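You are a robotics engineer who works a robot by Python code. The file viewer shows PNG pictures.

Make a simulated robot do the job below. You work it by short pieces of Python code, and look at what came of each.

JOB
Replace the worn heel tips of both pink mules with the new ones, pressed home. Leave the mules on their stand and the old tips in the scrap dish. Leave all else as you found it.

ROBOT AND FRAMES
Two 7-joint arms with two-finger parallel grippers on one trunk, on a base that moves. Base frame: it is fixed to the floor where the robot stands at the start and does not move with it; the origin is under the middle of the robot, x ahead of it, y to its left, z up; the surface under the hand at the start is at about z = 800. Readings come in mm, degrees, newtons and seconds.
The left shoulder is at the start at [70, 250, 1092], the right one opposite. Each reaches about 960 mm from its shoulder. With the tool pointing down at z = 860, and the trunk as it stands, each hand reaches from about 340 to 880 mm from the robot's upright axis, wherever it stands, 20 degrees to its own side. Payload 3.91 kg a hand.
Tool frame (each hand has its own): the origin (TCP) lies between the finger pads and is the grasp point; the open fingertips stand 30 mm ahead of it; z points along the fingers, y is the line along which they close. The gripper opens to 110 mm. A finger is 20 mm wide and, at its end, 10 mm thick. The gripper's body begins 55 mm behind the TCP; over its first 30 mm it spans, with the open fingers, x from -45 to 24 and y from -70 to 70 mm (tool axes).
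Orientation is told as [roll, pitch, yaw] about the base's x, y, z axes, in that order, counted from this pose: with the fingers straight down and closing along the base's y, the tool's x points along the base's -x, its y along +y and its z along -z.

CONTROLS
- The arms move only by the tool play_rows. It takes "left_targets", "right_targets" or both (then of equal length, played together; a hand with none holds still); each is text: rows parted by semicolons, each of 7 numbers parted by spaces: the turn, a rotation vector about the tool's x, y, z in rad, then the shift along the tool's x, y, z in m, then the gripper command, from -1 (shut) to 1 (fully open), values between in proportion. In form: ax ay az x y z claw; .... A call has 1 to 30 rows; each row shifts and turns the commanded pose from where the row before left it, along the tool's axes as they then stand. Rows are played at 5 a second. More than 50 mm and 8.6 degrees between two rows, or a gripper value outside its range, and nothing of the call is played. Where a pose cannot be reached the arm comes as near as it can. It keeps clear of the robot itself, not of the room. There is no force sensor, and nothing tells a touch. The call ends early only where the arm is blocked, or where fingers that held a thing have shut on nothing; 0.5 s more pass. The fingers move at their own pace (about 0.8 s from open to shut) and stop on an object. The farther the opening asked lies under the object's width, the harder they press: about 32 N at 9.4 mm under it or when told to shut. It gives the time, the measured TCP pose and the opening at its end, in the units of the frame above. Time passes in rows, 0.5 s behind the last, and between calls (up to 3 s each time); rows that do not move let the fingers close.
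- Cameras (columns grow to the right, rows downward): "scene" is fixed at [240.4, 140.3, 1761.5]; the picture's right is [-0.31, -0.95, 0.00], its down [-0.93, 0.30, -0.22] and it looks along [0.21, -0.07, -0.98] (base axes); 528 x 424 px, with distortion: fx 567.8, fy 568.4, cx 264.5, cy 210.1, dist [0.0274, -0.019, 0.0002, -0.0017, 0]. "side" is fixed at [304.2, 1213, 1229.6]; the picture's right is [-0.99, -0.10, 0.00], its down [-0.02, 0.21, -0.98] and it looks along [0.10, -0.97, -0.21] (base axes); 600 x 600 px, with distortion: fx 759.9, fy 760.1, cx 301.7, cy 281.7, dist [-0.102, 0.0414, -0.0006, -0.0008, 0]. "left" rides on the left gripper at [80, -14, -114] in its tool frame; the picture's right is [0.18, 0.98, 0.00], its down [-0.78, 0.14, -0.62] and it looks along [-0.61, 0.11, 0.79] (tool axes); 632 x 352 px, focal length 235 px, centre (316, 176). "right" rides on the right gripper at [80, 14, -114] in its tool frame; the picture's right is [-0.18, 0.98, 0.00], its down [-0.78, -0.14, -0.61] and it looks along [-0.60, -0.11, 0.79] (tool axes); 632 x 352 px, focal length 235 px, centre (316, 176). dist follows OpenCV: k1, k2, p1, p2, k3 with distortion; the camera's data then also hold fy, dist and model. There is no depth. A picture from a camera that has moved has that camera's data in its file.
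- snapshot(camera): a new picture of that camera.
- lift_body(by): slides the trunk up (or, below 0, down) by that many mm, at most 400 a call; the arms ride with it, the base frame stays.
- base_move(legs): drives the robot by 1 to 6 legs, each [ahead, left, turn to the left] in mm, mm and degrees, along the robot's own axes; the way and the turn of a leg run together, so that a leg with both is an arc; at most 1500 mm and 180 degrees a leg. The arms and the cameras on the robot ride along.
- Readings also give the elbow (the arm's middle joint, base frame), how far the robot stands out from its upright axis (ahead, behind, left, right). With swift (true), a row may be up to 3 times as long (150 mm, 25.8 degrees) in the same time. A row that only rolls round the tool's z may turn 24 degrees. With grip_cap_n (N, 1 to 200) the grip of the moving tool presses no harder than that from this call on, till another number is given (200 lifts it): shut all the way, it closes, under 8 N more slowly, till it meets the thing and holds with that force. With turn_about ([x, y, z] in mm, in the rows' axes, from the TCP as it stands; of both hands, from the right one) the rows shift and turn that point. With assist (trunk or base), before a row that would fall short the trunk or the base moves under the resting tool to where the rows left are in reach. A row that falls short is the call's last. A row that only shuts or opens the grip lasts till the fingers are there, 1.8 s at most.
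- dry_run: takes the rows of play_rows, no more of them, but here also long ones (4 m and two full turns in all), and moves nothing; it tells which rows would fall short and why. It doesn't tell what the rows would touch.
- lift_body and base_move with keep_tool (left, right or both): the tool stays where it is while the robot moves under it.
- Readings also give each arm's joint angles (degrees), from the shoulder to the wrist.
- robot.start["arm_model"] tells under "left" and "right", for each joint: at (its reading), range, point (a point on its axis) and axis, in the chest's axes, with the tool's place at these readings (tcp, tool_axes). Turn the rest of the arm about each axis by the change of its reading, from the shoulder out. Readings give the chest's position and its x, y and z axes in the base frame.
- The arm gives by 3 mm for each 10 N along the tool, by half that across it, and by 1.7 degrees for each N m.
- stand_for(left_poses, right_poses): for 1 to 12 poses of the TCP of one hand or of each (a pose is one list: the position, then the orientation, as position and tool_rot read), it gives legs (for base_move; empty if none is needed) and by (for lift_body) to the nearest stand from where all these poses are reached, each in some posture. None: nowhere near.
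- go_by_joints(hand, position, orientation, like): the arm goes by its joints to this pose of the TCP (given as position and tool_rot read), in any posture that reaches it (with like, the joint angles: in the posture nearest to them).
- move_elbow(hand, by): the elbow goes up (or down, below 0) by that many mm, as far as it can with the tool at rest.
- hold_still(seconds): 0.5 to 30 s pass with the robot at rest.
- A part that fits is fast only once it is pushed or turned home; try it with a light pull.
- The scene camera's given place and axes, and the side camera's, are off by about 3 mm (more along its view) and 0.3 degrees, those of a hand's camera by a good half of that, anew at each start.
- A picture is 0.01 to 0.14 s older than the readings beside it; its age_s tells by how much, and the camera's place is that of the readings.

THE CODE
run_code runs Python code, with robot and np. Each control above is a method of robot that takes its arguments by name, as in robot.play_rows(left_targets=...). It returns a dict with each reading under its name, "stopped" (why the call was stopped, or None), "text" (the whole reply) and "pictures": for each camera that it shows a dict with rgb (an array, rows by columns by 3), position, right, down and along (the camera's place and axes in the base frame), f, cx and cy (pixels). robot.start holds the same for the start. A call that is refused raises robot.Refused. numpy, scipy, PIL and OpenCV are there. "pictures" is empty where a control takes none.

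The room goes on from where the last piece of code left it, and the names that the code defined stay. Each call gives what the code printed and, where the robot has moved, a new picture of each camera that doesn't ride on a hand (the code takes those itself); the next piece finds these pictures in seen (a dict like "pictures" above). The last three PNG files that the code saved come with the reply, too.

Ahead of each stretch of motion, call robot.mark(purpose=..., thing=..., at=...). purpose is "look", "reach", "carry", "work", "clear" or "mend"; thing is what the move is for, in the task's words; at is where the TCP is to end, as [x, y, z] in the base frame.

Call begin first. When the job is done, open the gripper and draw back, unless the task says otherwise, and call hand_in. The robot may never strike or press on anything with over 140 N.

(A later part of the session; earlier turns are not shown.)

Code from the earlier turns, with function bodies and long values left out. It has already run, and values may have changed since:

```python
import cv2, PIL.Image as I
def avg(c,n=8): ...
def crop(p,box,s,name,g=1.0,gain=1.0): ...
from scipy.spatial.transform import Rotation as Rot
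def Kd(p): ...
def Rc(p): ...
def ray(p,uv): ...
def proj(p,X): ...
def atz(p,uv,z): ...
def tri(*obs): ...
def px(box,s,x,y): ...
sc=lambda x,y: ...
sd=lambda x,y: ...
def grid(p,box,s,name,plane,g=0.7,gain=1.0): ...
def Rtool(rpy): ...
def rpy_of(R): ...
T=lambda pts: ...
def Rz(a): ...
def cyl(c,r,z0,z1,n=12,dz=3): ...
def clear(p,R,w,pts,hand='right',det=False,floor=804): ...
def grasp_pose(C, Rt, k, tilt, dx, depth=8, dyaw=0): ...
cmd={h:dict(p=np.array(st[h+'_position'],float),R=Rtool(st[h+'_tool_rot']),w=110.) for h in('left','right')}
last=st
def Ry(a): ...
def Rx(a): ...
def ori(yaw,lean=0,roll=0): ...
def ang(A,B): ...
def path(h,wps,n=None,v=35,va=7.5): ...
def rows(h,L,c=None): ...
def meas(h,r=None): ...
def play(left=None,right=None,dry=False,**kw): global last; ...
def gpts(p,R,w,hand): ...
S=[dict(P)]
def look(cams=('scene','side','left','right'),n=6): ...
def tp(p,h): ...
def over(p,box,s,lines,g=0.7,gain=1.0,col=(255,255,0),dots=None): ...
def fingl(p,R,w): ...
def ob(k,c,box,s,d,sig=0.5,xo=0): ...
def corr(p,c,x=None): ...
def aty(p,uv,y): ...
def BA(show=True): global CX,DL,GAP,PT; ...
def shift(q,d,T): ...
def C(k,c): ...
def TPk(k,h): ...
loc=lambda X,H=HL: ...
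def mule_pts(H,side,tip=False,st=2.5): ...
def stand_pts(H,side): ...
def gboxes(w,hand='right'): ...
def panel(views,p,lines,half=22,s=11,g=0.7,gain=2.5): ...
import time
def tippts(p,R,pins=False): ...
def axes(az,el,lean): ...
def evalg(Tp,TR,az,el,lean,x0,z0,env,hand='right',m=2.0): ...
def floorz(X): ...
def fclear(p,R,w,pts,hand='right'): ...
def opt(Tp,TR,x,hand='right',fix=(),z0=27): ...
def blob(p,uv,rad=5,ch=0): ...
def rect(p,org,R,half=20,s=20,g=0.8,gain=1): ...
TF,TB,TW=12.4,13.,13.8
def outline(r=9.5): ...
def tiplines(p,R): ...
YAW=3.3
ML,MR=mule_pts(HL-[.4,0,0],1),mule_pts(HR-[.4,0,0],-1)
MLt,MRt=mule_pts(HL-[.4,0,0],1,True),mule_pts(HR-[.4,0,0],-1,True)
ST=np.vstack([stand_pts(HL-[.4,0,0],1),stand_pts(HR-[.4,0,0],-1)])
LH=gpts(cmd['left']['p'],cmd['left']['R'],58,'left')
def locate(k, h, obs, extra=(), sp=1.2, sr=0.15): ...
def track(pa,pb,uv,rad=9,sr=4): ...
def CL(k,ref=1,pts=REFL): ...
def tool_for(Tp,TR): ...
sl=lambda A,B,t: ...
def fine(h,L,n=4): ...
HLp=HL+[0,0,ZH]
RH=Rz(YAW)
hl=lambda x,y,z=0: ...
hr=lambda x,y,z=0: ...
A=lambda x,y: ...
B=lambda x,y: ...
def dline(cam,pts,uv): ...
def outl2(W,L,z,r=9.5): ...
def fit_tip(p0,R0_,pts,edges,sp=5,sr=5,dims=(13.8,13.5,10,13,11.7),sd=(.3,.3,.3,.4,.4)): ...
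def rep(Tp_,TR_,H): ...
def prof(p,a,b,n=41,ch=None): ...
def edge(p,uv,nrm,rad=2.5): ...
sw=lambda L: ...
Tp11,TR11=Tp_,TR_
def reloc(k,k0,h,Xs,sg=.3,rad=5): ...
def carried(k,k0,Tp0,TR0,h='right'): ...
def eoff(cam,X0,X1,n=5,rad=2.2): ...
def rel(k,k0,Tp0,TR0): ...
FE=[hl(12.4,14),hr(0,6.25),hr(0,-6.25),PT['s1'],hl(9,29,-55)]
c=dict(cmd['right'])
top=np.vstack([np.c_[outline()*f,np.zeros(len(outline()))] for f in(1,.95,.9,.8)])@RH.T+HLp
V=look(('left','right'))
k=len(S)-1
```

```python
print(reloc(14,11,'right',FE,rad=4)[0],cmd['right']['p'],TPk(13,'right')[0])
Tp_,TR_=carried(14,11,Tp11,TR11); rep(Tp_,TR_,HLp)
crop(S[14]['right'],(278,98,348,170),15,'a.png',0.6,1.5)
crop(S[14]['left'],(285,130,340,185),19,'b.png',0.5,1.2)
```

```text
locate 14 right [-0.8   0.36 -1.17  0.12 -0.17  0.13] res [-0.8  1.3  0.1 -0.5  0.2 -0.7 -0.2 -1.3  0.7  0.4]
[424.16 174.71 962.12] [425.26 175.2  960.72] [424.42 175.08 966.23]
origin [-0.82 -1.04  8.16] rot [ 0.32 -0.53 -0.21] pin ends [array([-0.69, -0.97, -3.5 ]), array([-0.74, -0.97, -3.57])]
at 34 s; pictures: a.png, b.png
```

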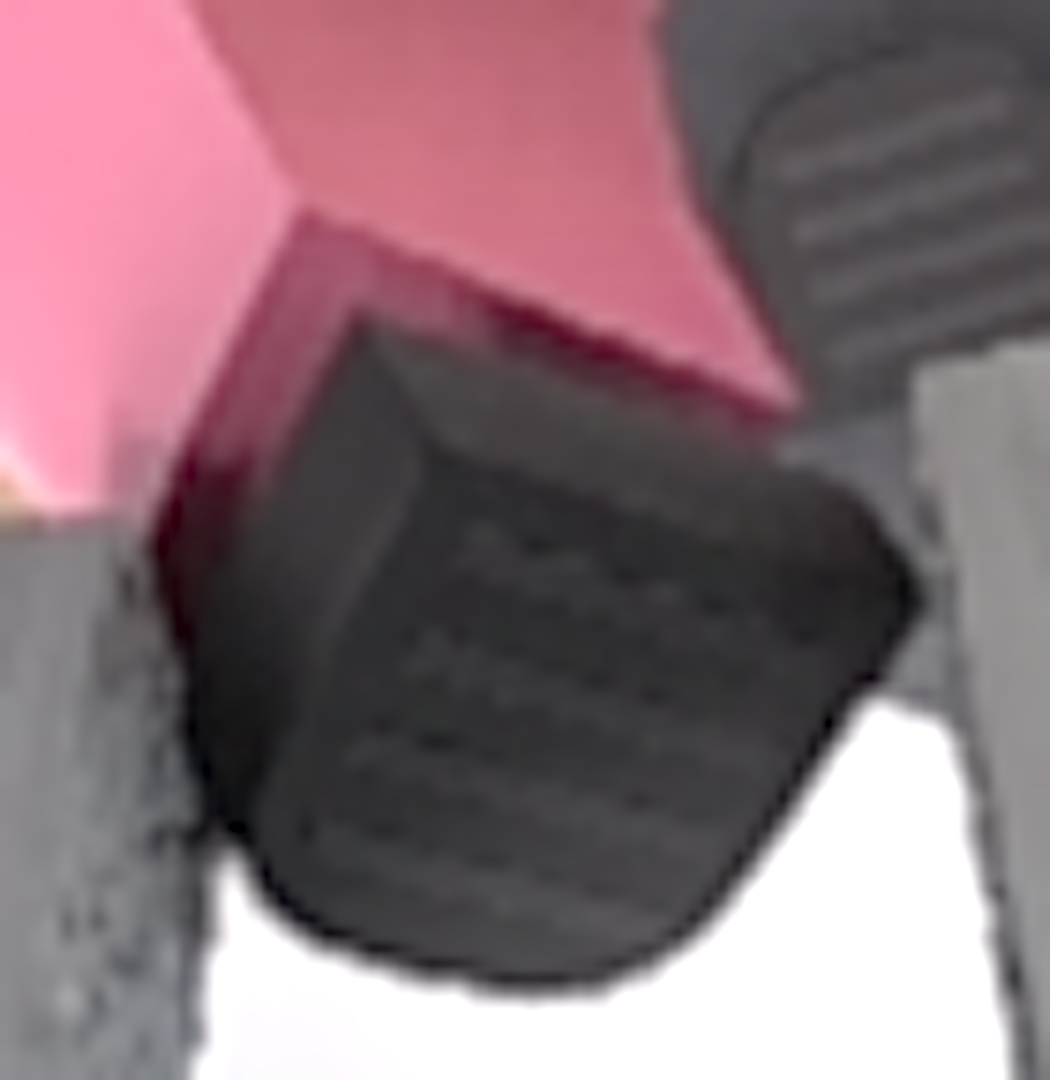

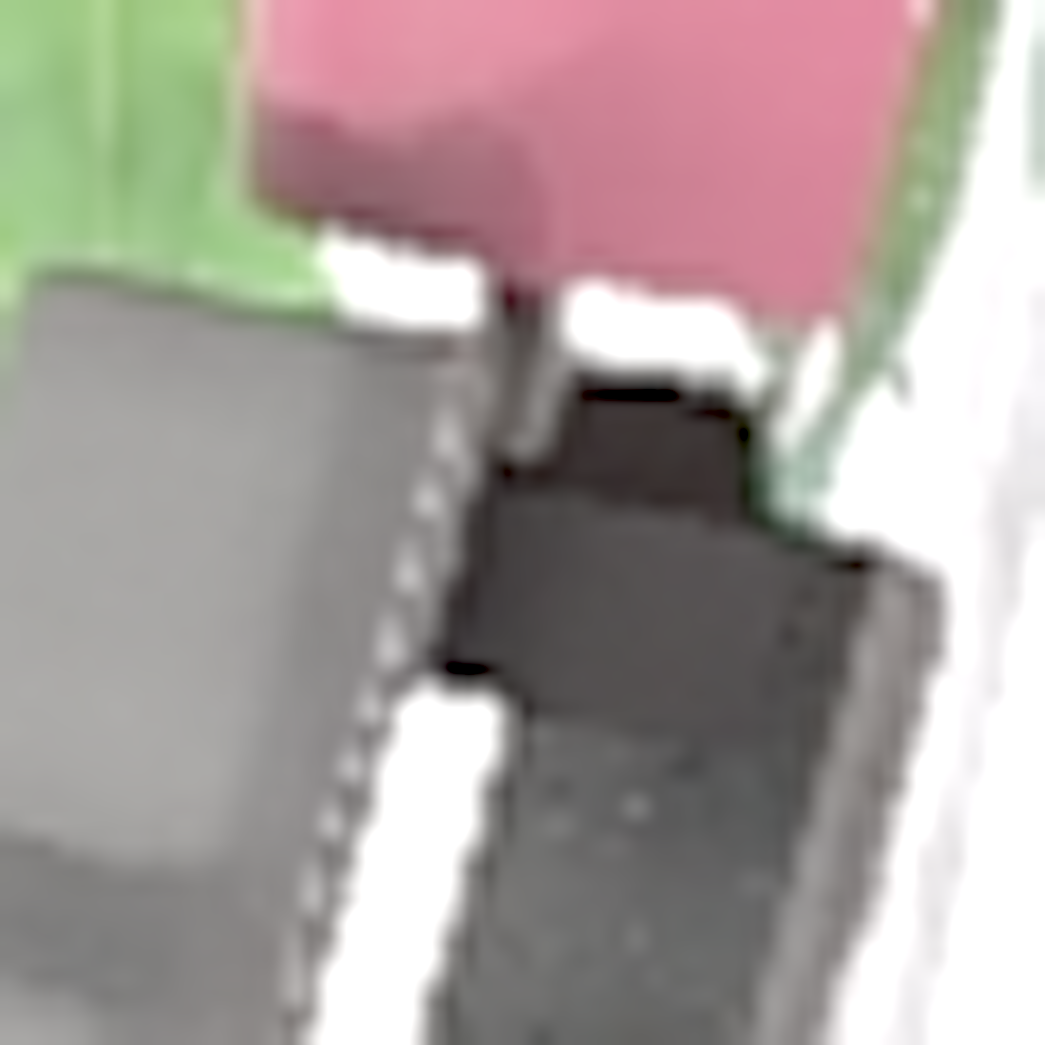

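```python
c=dict(cmd['right'])
robot.mark(purpose='work',thing='new heel tip into the left mule\'s heel',at=(c['p']+[.6,.7,-2]).tolist())
r=play(right=[(c['p']+RH@[.6,.6,-.5],c['R'],0),(c['p']+RH@[.7,.7,-2],c['R'],0)])
V=look(('left','right')); k=len(S)-1
print(reloc(k,11,'right',FE,rad=4)[0],cmd['right']['p'])
Tp_,TR_=carried(k,11,Tp11,TR11); rep(Tp_,TR_,HLp)
print('tip in picture moved',track(S[11]['right'],S[k]['right'],A(600,960),8),track(S[11]['right'],S[k]['right'],A(450,440),4))
I.fromarray(np.hstack([crop(V['right'],(278,98,348,168),10,None,0.6,1.3),crop(V['left'],(285,130,335,180),14,None,0.55)])).save('a.png')
```

```text
t 35.0 rows 2 stopped: None
  left [422.2 241.  925.9] [0.1, -70.0, -86.9] w 58.0 err [-0.1  0.3 -0.6] [ 0.  -0.  -0.1] elbow [144.1, 644.0, 1117.1] q [-59.0, 99.3, 38.9, 125.2, 163.3, -40.3, -96.8]
  right [425.3 176.1 961.3] [17.3, -4.8, -137.7] w 34.3 err [-0.6  0.2  2.6] [-0.1 -0.2  0.1] elbow [438.2, -138.4, 1202.5] q [106.6, -13.3, -96.5, 88.9, -78.8, 97.3, 57.0]
look 15
locate 15 right [-0.5  -0.34 -0.01  0.13 -0.19  0.14] res [-0.2  2.2 -0.1 -0.6  0.3 -0.6  0.3 -0.5 -0.1 -1.2]
[424.15 174.93 961.54] [425.92 175.94 958.72]
origin [-0.79 -0.8   7.58] rot [ 0.35 -0.57 -0.17] pin ends [array([-0.66, -0.73, -4.08]), array([-0.7 , -0.73, -4.16])]
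tip in picture moved (array([-0.13, -0.27]), np.float64(0.9985824823379517)) (array([0.06, 1.33]), np.float64(0.9746702313423157))
at 35 s; pictures: scene, side, a.png
```

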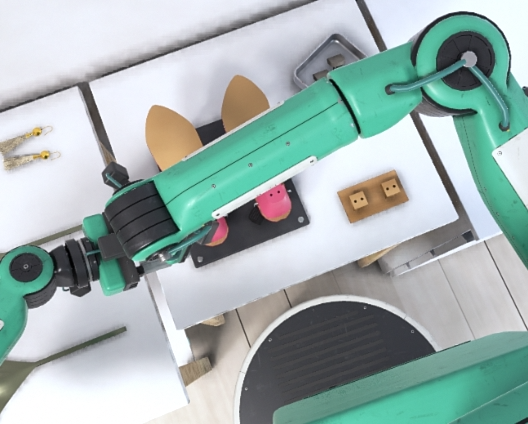

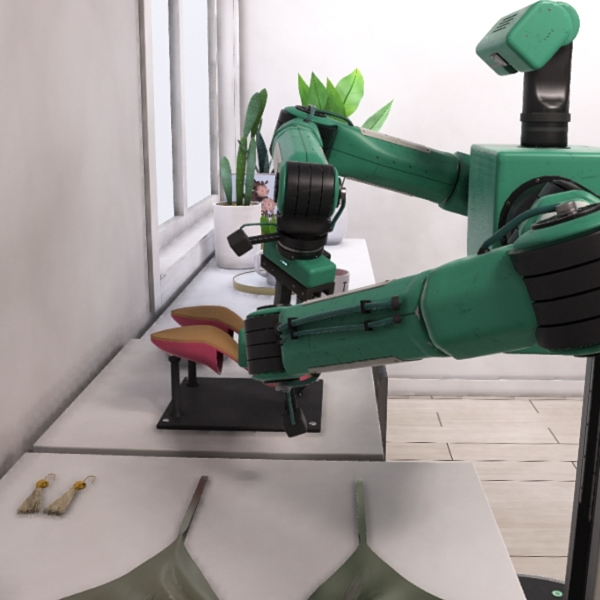

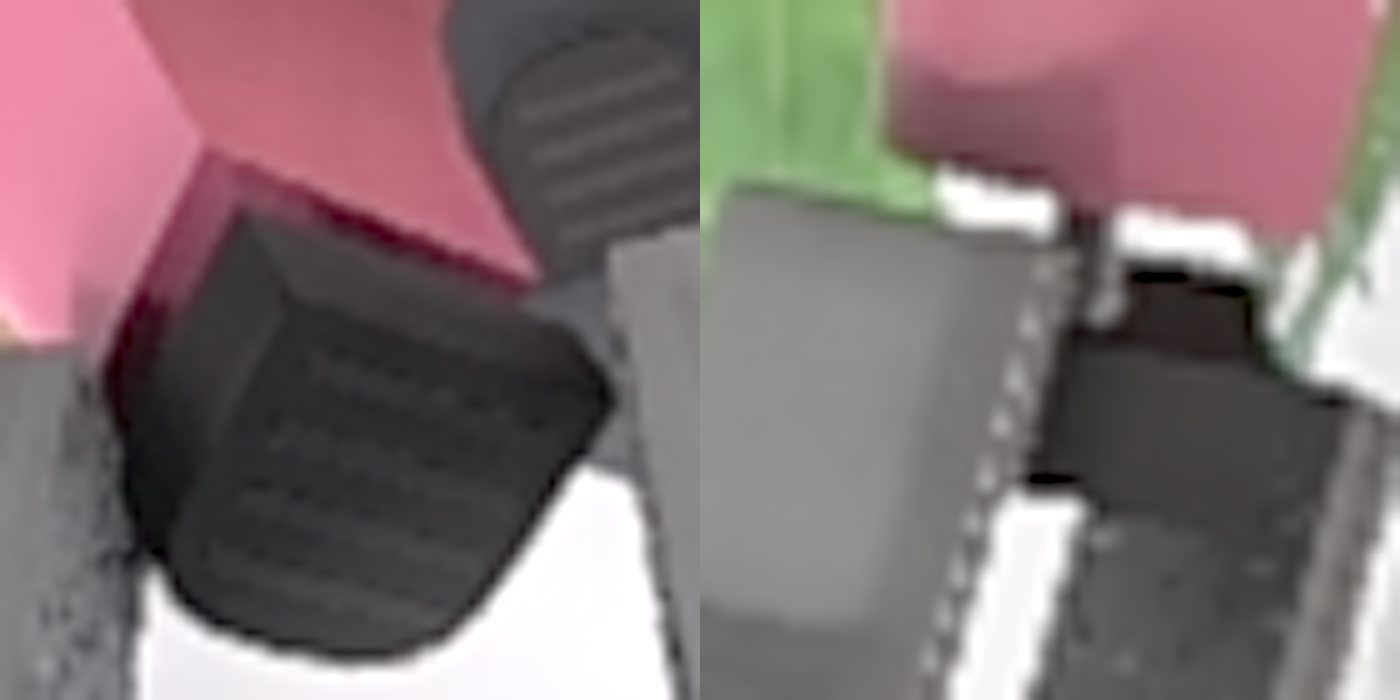

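```python
c=dict(cmd['right']); pu=np.array([424.7,175.1,961.6])
Rs=ori(YAW-180); ps=hl(1,0,7.8+2+30)
robot.mark(purpose='reach',thing='new heel tip on the left mule, by its sides',at=ps.tolist())
L=[(pu,c['R'],0),(pu,c['R'],48),(pu+[0,0,.5],c['R'],48)]
cmd['right']=dict(p=L[-1][0],R=c['R'],w=48); L+=path('right',[(ps,Rs,46)],n=7); cmd['right']=c
tp1=np.vstack([tippts(hl(0,0,7.8),RH),ML[ML[:,2]>900]])
print([round(fclear(p,R,w,tp1)[0],1) for p,R,w in L[1:]],[round(fclear(p,R,w,LH)[0],1) for p,R,w in L[1:]])
r=play(right=L,grip_cap_n=200)
V=look(('left','right')); k=len(S)-1; cl=CL(k)
I.fromarray(np.hstack([over(C(k,'right'),(250,70,390,210),5,tiplines(hl(0,0,7.8),RH)),over(cl,(275,120,345,190),10,tiplines(hl(0,0,7.8),RH)+fingl(ps,Rs,47),0.55)])).save('a.png')
```

```text
[np.float64(4.8), np.float64(4.9), np.float64(5.4), np.float64(6.3), np.float64(6.7), np.float64(7.2), np.float64(8.2), np.float64(8.9), np.float64(9.2)] [np.float64(17.9), np.float64(18.1), np.float64(18.2), np.float64(17.8), np.float64(16.5), np.float64(16.9), np.float64(19.4), np.float64(20.8), np.float64(19.9)]
t 37.6 rows 10 stopped: None
  left [422.2 241.4 925.9] [0.1, -70.0, -86.9] w 58.0 err [-0.1  0.7 -0.6] [ 0.  -0.  -0.1] elbow [144.2, 642.2, 1116.7] q [-58.9, 99.1, 38.9, 125.2, 163.2, -40.4, -96.7]
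  right [429.6 170.6 963.6] [0.0, 0.0, -176.7] w 45.4 err [ 1.2  0.4 -0.8] [-0. -0. -0.] elbow [455.9, -202.2, 1183.9] q [103.9, -4.3, -93.4, 94.7, -76.8, 84.4, 94.5]
look 16
left shift [-0.37  0.06]
at 38 s; pictures: scene, side, a.png
```

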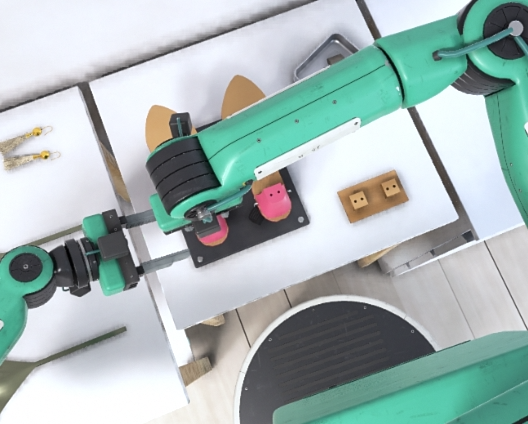

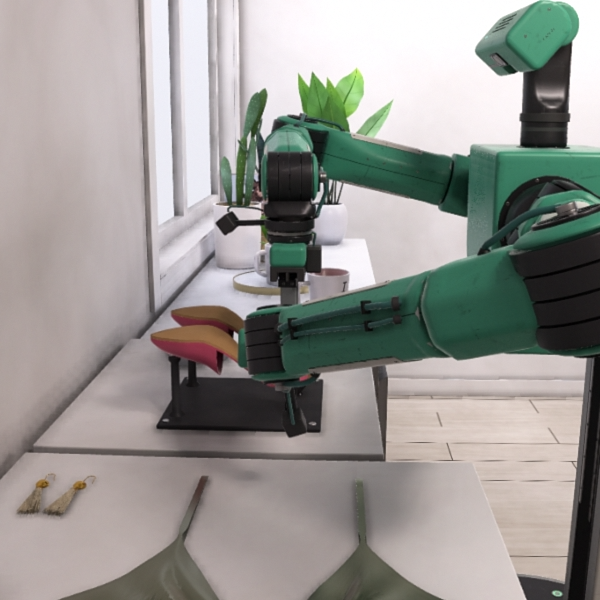

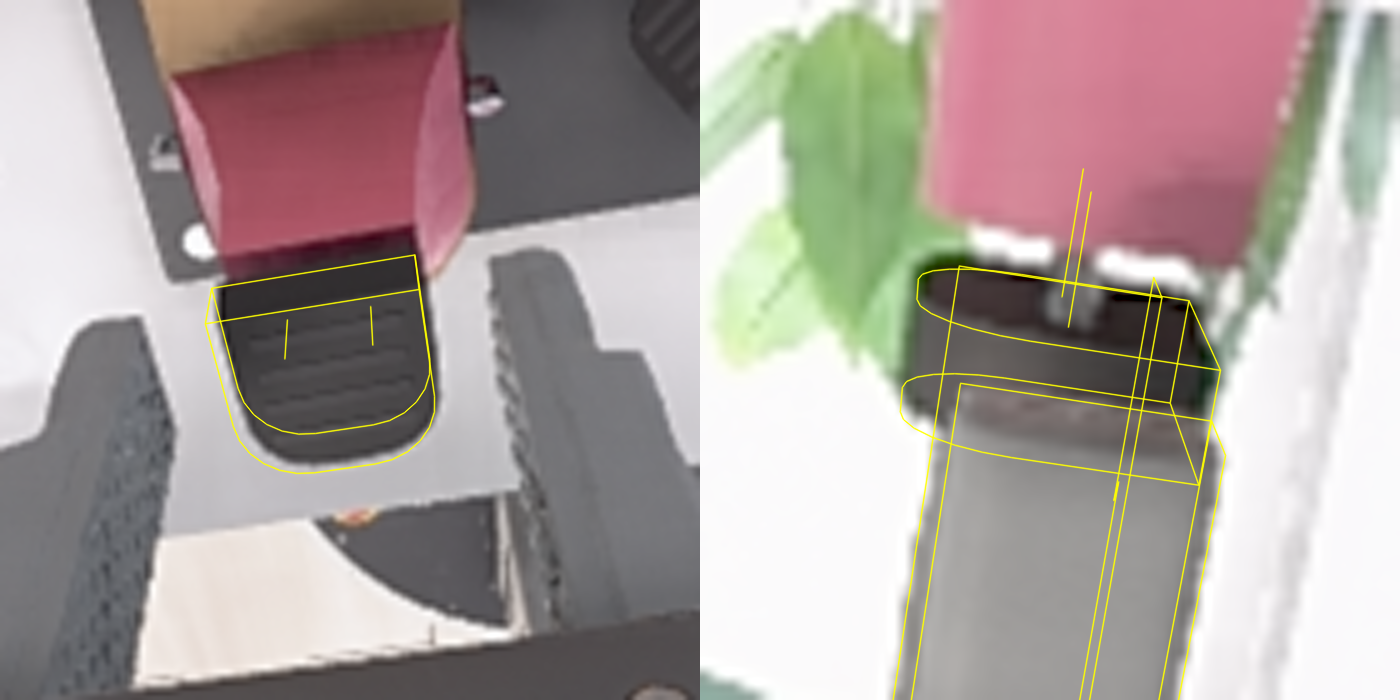

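```python
ps=ps+RH@[-.5,-.3,-.3]
robot.mark(purpose='work',thing='press the new heel tip home on the left mule',at=(ps-[0,0,7.3]).tolist())
r=play(right=[(ps,Rs,0)]+[(ps-[0,0,d],Rs,0) for d in(0,3,7,11,14.5,17.5)])
V=look(('left','right')); k=len(S)-1; cl=CL(k)
I.fromarray(np.hstack([crop(V['right'],(265,85,365,185),7,None,0.6),over(cl,(275,120,345,190),10,tiplines(hl(0,0,0),RH)[:0],0.55)])).save('a.png')
```

```text
t 39.5 rows 7 stopped: None
  left [422.2 240.7 926. ] [0.3, -70.0, -86.9] w 58.0 err [-0.1  0.  -0.5] [ 0.  -0.1  0.1] elbow [143.9, 643.4, 1116.6] q [-59.1, 99.2, 38.9, 125.1, 163.3, -40.5, -97.0]
  right [429.7 171.1 957.1] [0.3, 0.4, -176.8] w 26.7 err [ 1.7  1.3 10.5] [-0.3 -0.4 -0.1] elbow [456.2, -194.0, 1184.5] q [103.4, -4.6, -94.2, 94.4, -77.5, 84.1, 94.6]
look 17
left shift [ 0.41 -0.18]
at 40 s; pictures: scene, side, a.png
```

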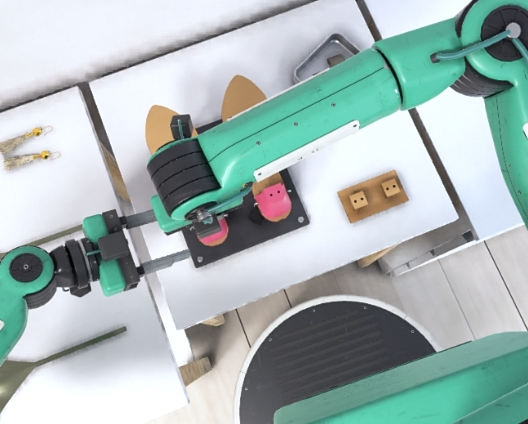

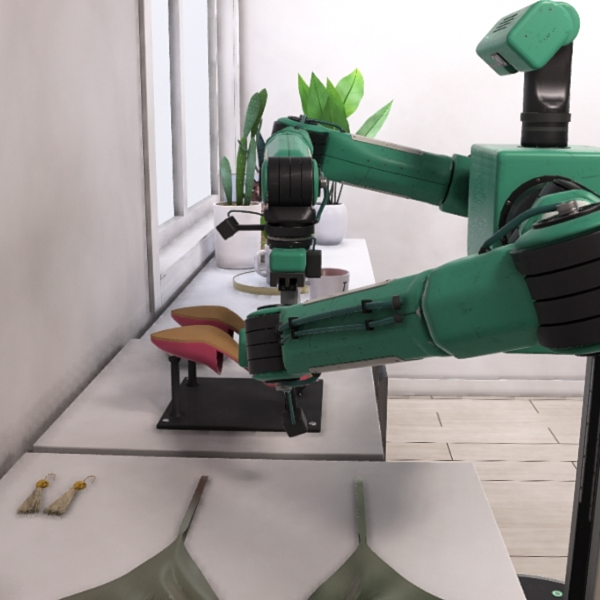

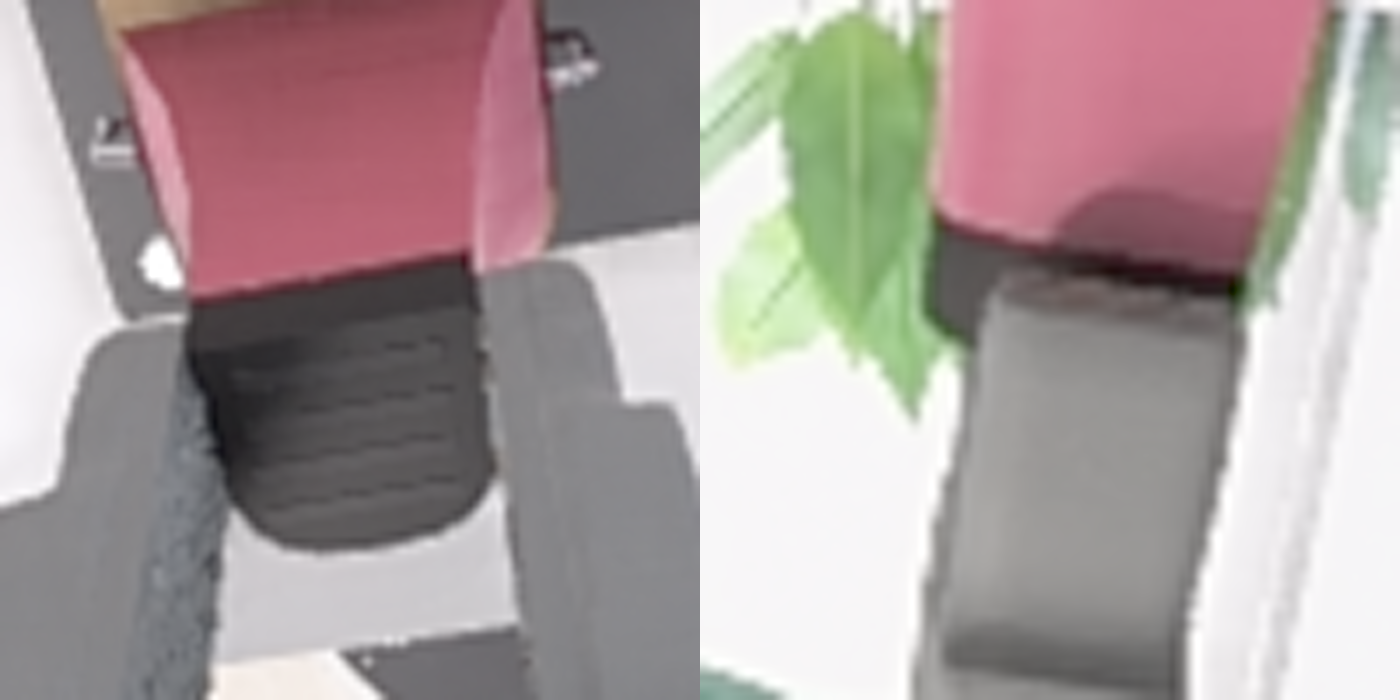

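```python
r=play(right=[(ps-[0,0,d],Rs,0) for d in(20,22)])
V=look(('left','right')); k=len(S)-1; cl=CL(k)
def cmp(k0,k1):
    print('tip back corner',track(S[k0]['left'],S[k1]['left'],px((275,120),10,235,330),3),'heel',track(S[k0]['left'],S[k1]['left'],np.array([290.,55]),8),track(S[k0]['left'],S[k1]['left'],np.array([341.,68]),8),'finger',track(S[k0]['left'],S[k1]['left'],px((275,120),10,400,650),9))
cmp(17,k)
I.fromarray(np.hstack([crop(V['right'],(265,85,365,185),7,None,0.6),over(cl,(285,130,335,180),14,tiplines(hl(0,0,0),RH)[:2],0.55)])).save('a.png')
```

```text
t 40.2 rows 2 stopped: None
  left [422.  240.5 926.1] [0.4, -69.9, -87.0] w 58.0 err [-0.3 -0.2 -0.4] [ 0.1 -0.1  0.1] elbow [145.7, 642.9, 1120.3] q [-59.1, 99.2, 38.9, 125.0, 163.4, -40.5, -97.1]
  right [429.6 171.1 956.8] [0.1, 0.7, -176.8] w 26.7 err [ 1.6  1.3 14.7] [-0.1 -0.7 -0.1] elbow [456.2, -194.0, 1184.5] q [103.3, -4.6, -94.2, 94.5, -77.7, 84.0, 94.6]
look 18
left shift [ 0.63 -0.24]
tip back corner (array([ 0.19, -0.18]), np.float64(0.9930826425552368)) heel (array([0.07, 0.  ]), np.float64(0.997553288936615)) (array([-0.13,  1.38]), np.float64(0.9183120131492615)) finger (array([ 0.29, -0.17]), np.float64(0.9870902299880981))
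at 40 s; pictures: scene, side, a.png
```

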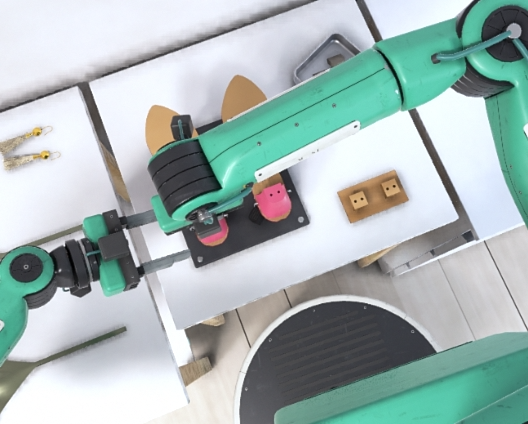

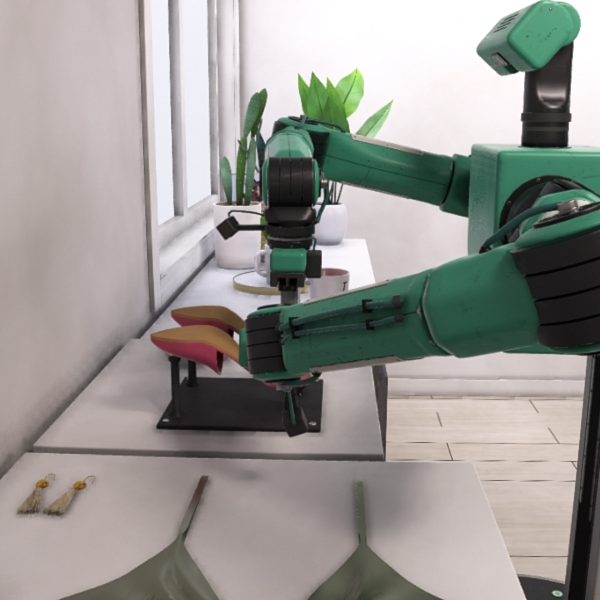

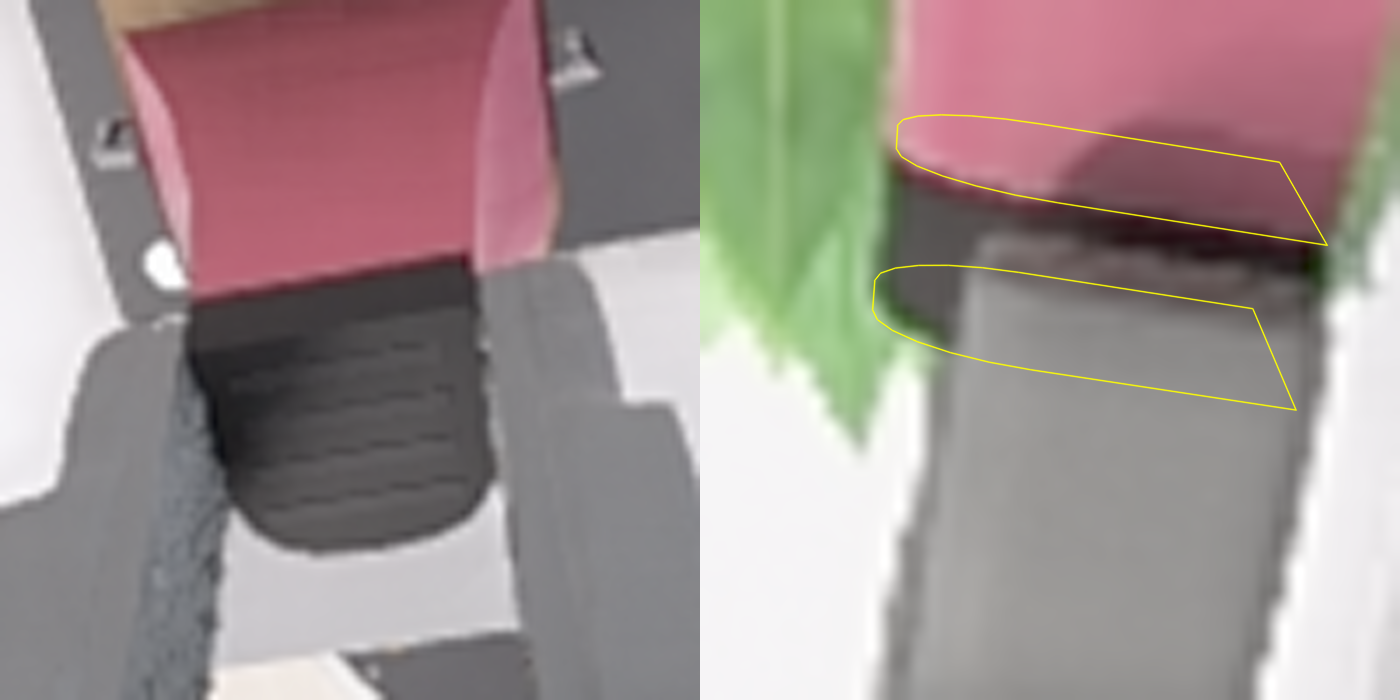

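```python
robot.mark(purpose='work',thing='light pull on the new heel tip of the left mule',at=(ps-[0,0,6.5]).tolist())
r=play(right=[(ps+[.4,.4,-d],Rs,0) for d in(14,8,5.5,4.3)])
V=look(('left','right')); k=len(S)-1; cl=CL(k)
cmp(18,k); print(track(S[18]['right'],S[k]['right'],px((265,85),7,150,100),8),track(S[18]['right'],S[k]['right'],px((265,85),7,330,500),8))
I.fromarray(np.hstack([crop(V['right'],(265,85,365,185),7,None,0.6),over(cl,(285,130,335,180),14,tiplines(hl(0,0,0),RH)[:2],0.55)])).save('a.png')
```

```text
t 41.2 rows 4 stopped: None
  left [421.3 240.4 925.6] [0.0, -70.0, -86.6] w 58.0 err [-1.  -0.3 -0.9] [ 0.  -0.   0.1] elbow [141.6, 645.6, 1120.7] q [-58.8, 99.0, 38.9, 125.3, 163.1, -40.5, -96.5]
  right [429.9 171.3 957. ] [0.4, 0.1, -176.7] w 26.6 err [ 1.5  1.1 -2.8] [-0.4 -0.1 -0. ] elbow [456.6, -202.3, 1181.5] q [103.5, -4.5, -94.1, 94.7, -77.3, 84.2, 94.7]
look 19
left shift [-0.64 -0.22]
tip back corner (array([-0.82,  0.16]), np.float64(0.9542451500892639)) heel (array([-0.47, -0.12]), np.float64(0.9861233234405518)) (array([-1.9 ,  0.39]), np.float64(0.9081863760948181)) finger (array([-1.29, -0.28]), np.float64(0.9873351454734802))
(array([-0.29, -0.52]), np.float64(0.9789617657661438)) (array([0.03, 0.05]), np.float64(0.9985268712043762))
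at 41 s; pictures: scene, side, a.png
```

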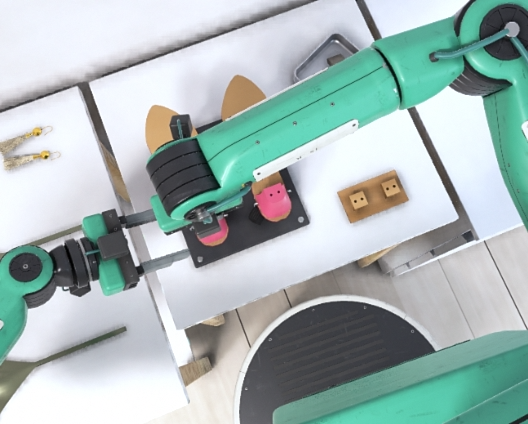

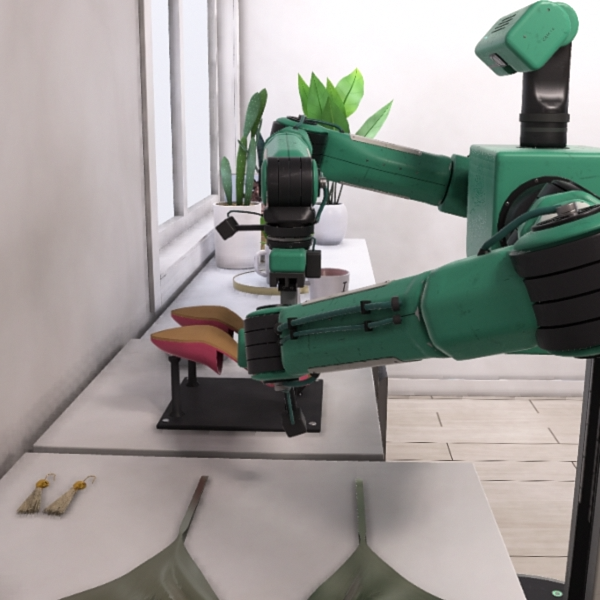

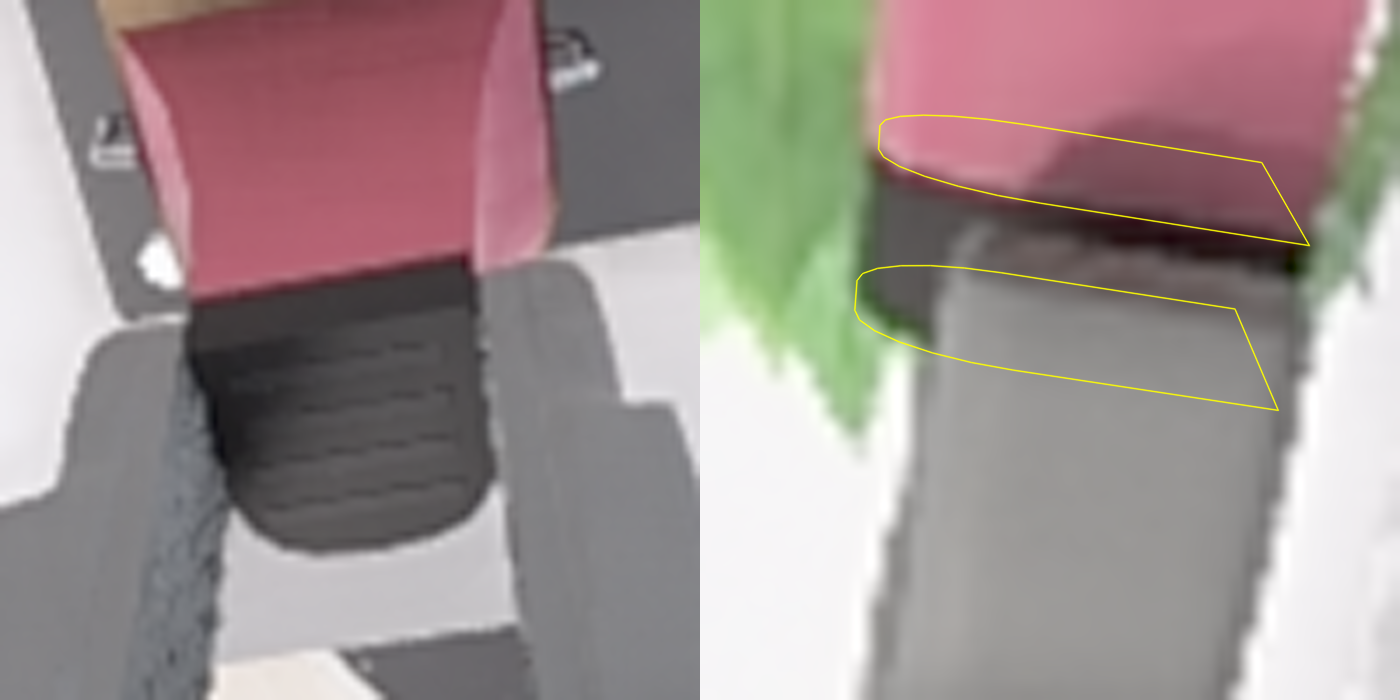

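```python
T2R=Rz(223)@Ry(-42.7); T2p=PT['t2']-T2R@[TF,-TW,0]; print(T2p)
vs=[C(1,'right'),C(5,'right'),C(11,'right')]
I.fromarray(panel(vs,T2p,tiplines(T2p,T2R))).save('a.png')
ENV=np.vstack([MLt,MR,ST]); E=ENV[ENV[:,0]<560][::2]
def thick(x,sg,w=18):
    phi,cx,cy,ta,tb,yo=x
    z=np.array([-np.cos(np.radians(phi)),np.sin(np.radians(phi)),0]); side=np.array([np.sin(np.radians(phi)),np.cos(np.radians(phi)),0])
    y=np.array([0,0,1.])*sg; R=np.c_[np.cross(y,z),y,z]
    c=np.array([cx,cy,5+yo])+10*side; piv=np.array([9,-8,5.]); Q=Rot.from_rotvec(np.radians(ta*z+tb*side)).as_matrix()
    R=Q@R; c=piv+Q@(c-piv); return T2p+T2R@(c-30*R[:,2]),T2R@R
for sg in(1,-1):
    for phi in range(10,91,10):
        p,R=thick((phi,4.5,-9,0,0,0),sg); print(sg,phi,clear(p,R,18,ENV,'left',True)[:3],round(fclear(p,R,18,E,'left')[1],1),'z',R[:,2],'x',R[:,0])
TP2=tippts(T2p,T2R)
def edgegrasp(x,hand='right',m=2.5,cov=3):
    az,el,ln,f=x; R=axes(az,el,ln); L=TP2@R; a=L[L[:,1]<L[:,1].min()+.3]; b=L[L[:,1]>L[:,1].max()-.3]
    d=np.linalg.norm(a[:,None,::2]-b[None,:,::2],axis=2)+0.3*(a[:,None,2]+b[None,:,2]); i,j=np.unravel_index(d.argmin(),d.shape); a,b=a[i],b[j]
    sk=np.degrees(np.arctan(np.linalg.norm((a-b)[::2])/(b-a)[1])); free=max(10-cov-abs(a[0]-b[0])/2,0)
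    c=np.array([(a[0]+b[0])/2+np.clip(f,-1,1)*free,(a[1]+b[1])/2,max(a[2],b[2])+cov-30]); w=b[1]-a[1]+2*m
    return R@c,R,w,sk,T2R.T@(R@a-T2p),T2R.T@(R@b-T2p)
rng=np.random.default_rng(0); res=[]; t0=time.time()
while time.time()-t0<25:
    x=rng.uniform([-90,-45,-75,-1],[270,45,75,1]); p,R,w,sk,a,b=edgegrasp(x)
    if sk>18: continue
    c=fclear(p,R,w,E[::2]); res.append((min(c[0],c[1]+2),*x,sk,w,*R[:,2],*a,*b))
res.sort(reverse=True); print(len(res)); print(np.array(res[:15]).round(1))
```

```text
[429.22  88.2  817.18]
1 10 (np.float64(-8.0), array([413.,  79., 864.]), 4) 2.1 z [ 0.65  0.37 -0.67] x [-0.58  0.81 -0.12]
1 20 (np.float64(-3.7), array([413.,  79., 860.]), 4) 2.1 z [ 0.74  0.22 -0.64] x [-0.46  0.86 -0.23]
1 30 (np.float64(0.6), array([420.,  84., 860.]), 3) 2.1 z [ 0.81  0.07 -0.59] x [-0.32  0.88 -0.34]
1 40 (np.float64(4.2), array([423.,  86., 860.]), 3) 2.1 z [ 0.85 -0.09 -0.52] x [-0.18  0.88 -0.44]
1 50 (np.float64(6.8), array([423.,  86., 860.]), 3) 0.7 z [ 0.87 -0.24 -0.44] x [-0.03  0.85 -0.52]
1 60 (np.float64(8.7), array([423.,  86., 860.]), 3) -11.7 z [ 0.86 -0.38 -0.34] x [ 0.12  0.8  -0.59]
1 70 (np.float64(9.4), array([428.,  86., 860.]), 3) -30.7 z [ 0.82 -0.52 -0.23] x [ 0.27  0.72 -0.64]
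1 80 (np.float64(5.9), array([399., 183., 868.]), 6) -48.8 z [ 0.76 -0.63 -0.12] x [ 0.41  0.62 -0.67]
1 90 (np.float64(2.2), array([401., 188., 868.]), 6) -65.5 z [ 0.68 -0.73 -0.  ] x [ 0.54  0.5  -0.68]
-1 10 (np.float64(-8.0), array([413.,  79., 864.]), 1) 2.1 z [ 0.65  0.37 -0.67] x [ 0.58 -0.81  0.12]
-1 20 (np.float64(-3.7), array([413.,  79., 860.]), 1) 2.1 z [ 0.74  0.22 -0.64] x [ 0.46 -0.86  0.23]
-1 30 (np.float64(0.6), array([420.,  84., 860.]), 0) 2.1 z [ 0.81  0.07 -0.59] x [ 0.32 -0.88  0.34]
-1 40 (np.float64(4.2), array([423.,  86., 860.]), 0) 2.1 z [ 0.85 -0.09 -0.52] x [ 0.18 -0.88  0.44]
-1 50 (np.float64(6.8), array([423.,  86., 860.]), 0) 0.2 z [ 0.87 -0.24 -0.44] x [ 0.03 -0.85  0.52]
-1 60 (np.float64(8.7), array([423.,  86., 860.]), 0) -9.0 z [ 0.86 -0.38 -0.34] x [-0.12 -0.8   0.59]
-1 70 (np.float64(9.4), array([428.,  86., 860.]), 0) -18.9 z [ 0.82 -0.52 -0.23] x [-0.27 -0.72  0.64]
-1 80 (np.float64(5.7), array([399., 183., 868.]), 6) -29.0 z [ 0.76 -0.63 -0.12] x [-0.41 -0.62  0.67]
-1 90 (np.float64(2.2), array([401., 188., 868.]), 6) -40.1 z [ 0.68 -0.73 -0.  ] x [-0.54 -0.5   0.68]
21027
[[  4.9   5.1  -0.6  71.8   0.8  16.   38.6  -0.1   0.9  -0.3  12.4 -13.8  -0.   -8.3  12.5  10. ]
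 [  3.8  -5.8  -8.   71.1   0.3   3.3  39.9   0.1   0.9  -0.3  12.4 -13.8   0.   -8.2  12.5  10. ]
 [  3.2   2.8  -1.   70.6  -0.7  14.1  38.9  -0.1   0.9  -0.3  12.4 -13.8  -0.   -8.3  12.5  10. ]
 [  3.    4.8  -0.1  72.   -0.6  16.1  38.5  -0.1   0.9  -0.3  12.4 -13.8  -0.   -8.3  12.5  10. ]
 [  2.9  -4.4  -2.7  69.   -0.5   8.8  39.5   0.1   0.9  -0.4  12.4 -13.8  -0.   -8.3  12.5  10. ]
 [  2.7  -6.1   1.9  73.2   0.9  12.9  39.    0.1   1.   -0.3  12.4 -13.8   0.   -8.3  12.5  10. ]
 [  2.6   2.6   3.3  70.   -0.9  17.3  38.3  -0.    0.9  -0.3  12.4 -13.8  -0.   -8.3  12.5  10. ]
 [  2.6  -8.6  -3.7  69.1  -0.3   7.5  39.6   0.1   0.9  -0.4  12.4 -13.8   0.   -8.3  12.5  10. ]
 [  2.4   7.1  -2.   69.9  -0.6  15.4  38.8  -0.1   0.9  -0.3  12.4 -13.8   0.  -10.2  11.   10. ]
 [  2.2  -3.5  -3.   69.5  -0.6   8.8  39.5   0.    0.9  -0.3  12.4 -13.8   0.   -8.3  12.5  10. ]
 [  2.2   6.5  -9.5  71.8   0.7   8.4  39.3  -0.2   0.9  -0.3  12.4 -13.8   0.  -11.7   9.   10. ]
 [  2.   -9.4  -0.4  69.4  -0.5   8.2  39.    0.2   0.9  -0.4  12.4 -13.8  -0.   -6.   13.5  10. ]
 [  1.9 -11.   -8.3  72.7   0.4   4.6  39.8   0.1   0.9  -0.3  12.4 -13.8   0.   -8.2  12.5  10. ]
 [  1.9 187.8   5.2   7.5  -0.4  12.5  38.9  -0.1  -0.1  -1.  -11.7   9.1  10.   12.4 -13.8   0. ]
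 [  1.7  -6.   -1.6  73.   -0.3   9.5  39.4   0.1   1.   -0.3  12.4 -13.8   0.   -8.2  12.5  10. ]]
at 41 s; pictures: a.png
```

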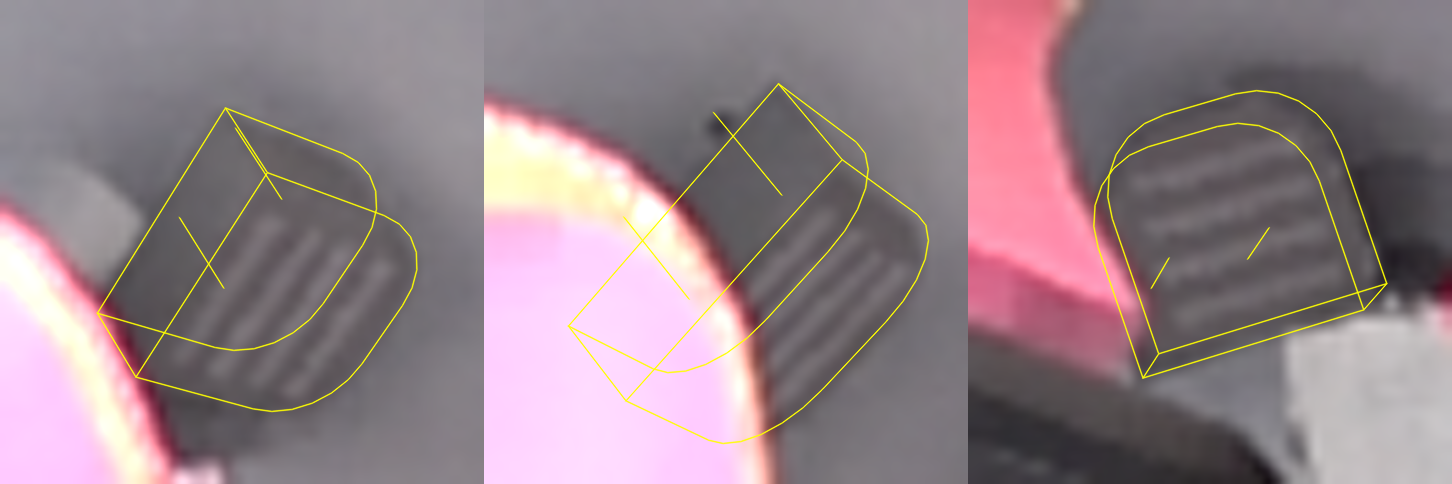

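```python
g2,G2=thick((42,5.5,-10,0,0,0),1); z2=G2[:,2]; print(g2,rpy_of(G2),G2)
print(clear(g2,G2,17,ENV,'right',True),fclear(g2,G2,17,ENV))
LH=gpts(cmd['left']['p'],cmd['left']['R'],58,'left')
sv=dict(cmd['right']); p0=ps+[1,.8,-6.6]; cmd['right']=dict(p=p0,R=Rs,w=40)
print(ang(Rs,G2))
tipw=lambda X,R:np.array(X,float)-30*R[:,2]
R1,R2,R3=sl(Rs,G2,.08),sl(Rs,G2,.55),sl(Rs,G2,.93)
Rp=path('right',[(tipw([427,170,950],R1),R1,38),(tipw([392,132,935],R2),R2,24),(tipw([398,106,870],R3),R3,17),(g2-20*z2+[0,2,3],G2,17),(g2-15*z2,G2,17)],v=30,va=8)
T2all=tippts(T2p,T2R,True)
for p,R,w in Rp: print(p+30*R[:,2],np.round(fclear(p,R,w,ENV),1),round(fclear(p,R,w,LH)[0],1),round(fclear(p,R,w,T2all)[0],1),'wrist',p-190*R[:,2])
cmd['right']=sv
d=robot.dry_run(right_targets=rows('right',Rp+[(g2,G2,17)])); print(d['text'])
print(last['chest position'],last['stands out'],last['trunk travel left (down, up)'])
print(robot.stand_for(right_poses=[[*g2,*rpy_of(G2)],[*(g2-25*z2),*rpy_of(G2)]])['text'])
```

```text
[397.73  89.78 844.24] [ 55.56 -26.99 -80.49] [[-0.15  0.5   0.86]
 [ 0.88  0.46 -0.12]
 [-0.45  0.73 -0.5 ]]
(np.float64(5.1), array([423.,  86., 860.]), 3, np.float64(5.6)) (np.float64(5.068156602821859), np.float64(3.1231426982409403))
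120.84909974309633
[428.48 170.68 936.57] [  5.7 128.1] 22.3 25 wrist [ 425.35  176.55 1156.47]
[426.98 169.98 950.  ] [ 14.1 139.5] 25 25 wrist [ 416.    188.32 1168.96]
[424.02 167.63 949.88] [ 12.3 137.4] 25 25 wrist [ 404.08  197.56 1166.92]
[419.47 164.1  949.17] [ 10.4 134.9] 25 25 wrist [ 389.57  204.55 1163.35]
[413.91 159.67 947.96] [  8.3 132.1] 25 25 wrist [ 373.22  209.46 1158.35]
[407.96 154.63 946.29] [  8.6 129.1] 25 25 wrist [ 355.75  212.42 1152.04]
[402.19 149.25 944.23] [ 13.4 126.3] 25 25 wrist [ 337.92  213.61 1144.55]
[397.2  143.81 941.85] [ 19.8 123. ] 25 25 wrist [ 320.49  213.21 1136.01]
[393.59 138.59 939.19] [ 24.1 119.2] 25 25 wrist [ 304.22  211.43 1126.56]
[391.95 133.86 936.31] [ 25.  116.9] 25 25 wrist [ 289.89  208.5  1116.35]
[392.41 129.85 932.93] [ 25.  112.6] 25 25 wrist [ 277.79  204.62 1105.19]
[393.19 126.45 927.48] [ 25.  106.4] 25 25 wrist [ 266.32  199.68 1091.62]
[394.01 123.35 919.96] [25.  98.1] 25 25 wrist [ 255.38  193.39 1075.77]
[394.88 120.23 910.61] [25.  88.2] 25 25 wrist [ 245.12  185.48 1057.97]
[395.79 116.78 899.66] [25.  76.8] 25 25 wrist [ 235.7   175.7  1038.58]
[396.74 112.67 887.32] [25.  62.1] 25 25 wrist [ 227.25  163.81 1017.92]
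[397.73 107.59 873.83] [24.8 48.4] 25 25 wrist [219.9  149.6  996.36]
[401.12  97.93 855.49] [14.2 29.7] 25 25 wrist [216.52 130.23 970.74]
[406.79  90.13 841.24] [ 6.1 15.2] 25 13.1 wrist [218.52 115.85 952.11]
[410.56  88.03 836.68] [ 5.1 10.7] 25 8.1 wrist [222.29 113.75 947.56]
every row is in reach
[4.2, 1.1, 1090.0] [537.0, 290.0, 724.0, 312.0] [-527.0, 413.0]
legs: []
by: 0.0
at 41 s; pictures: scene, side
```

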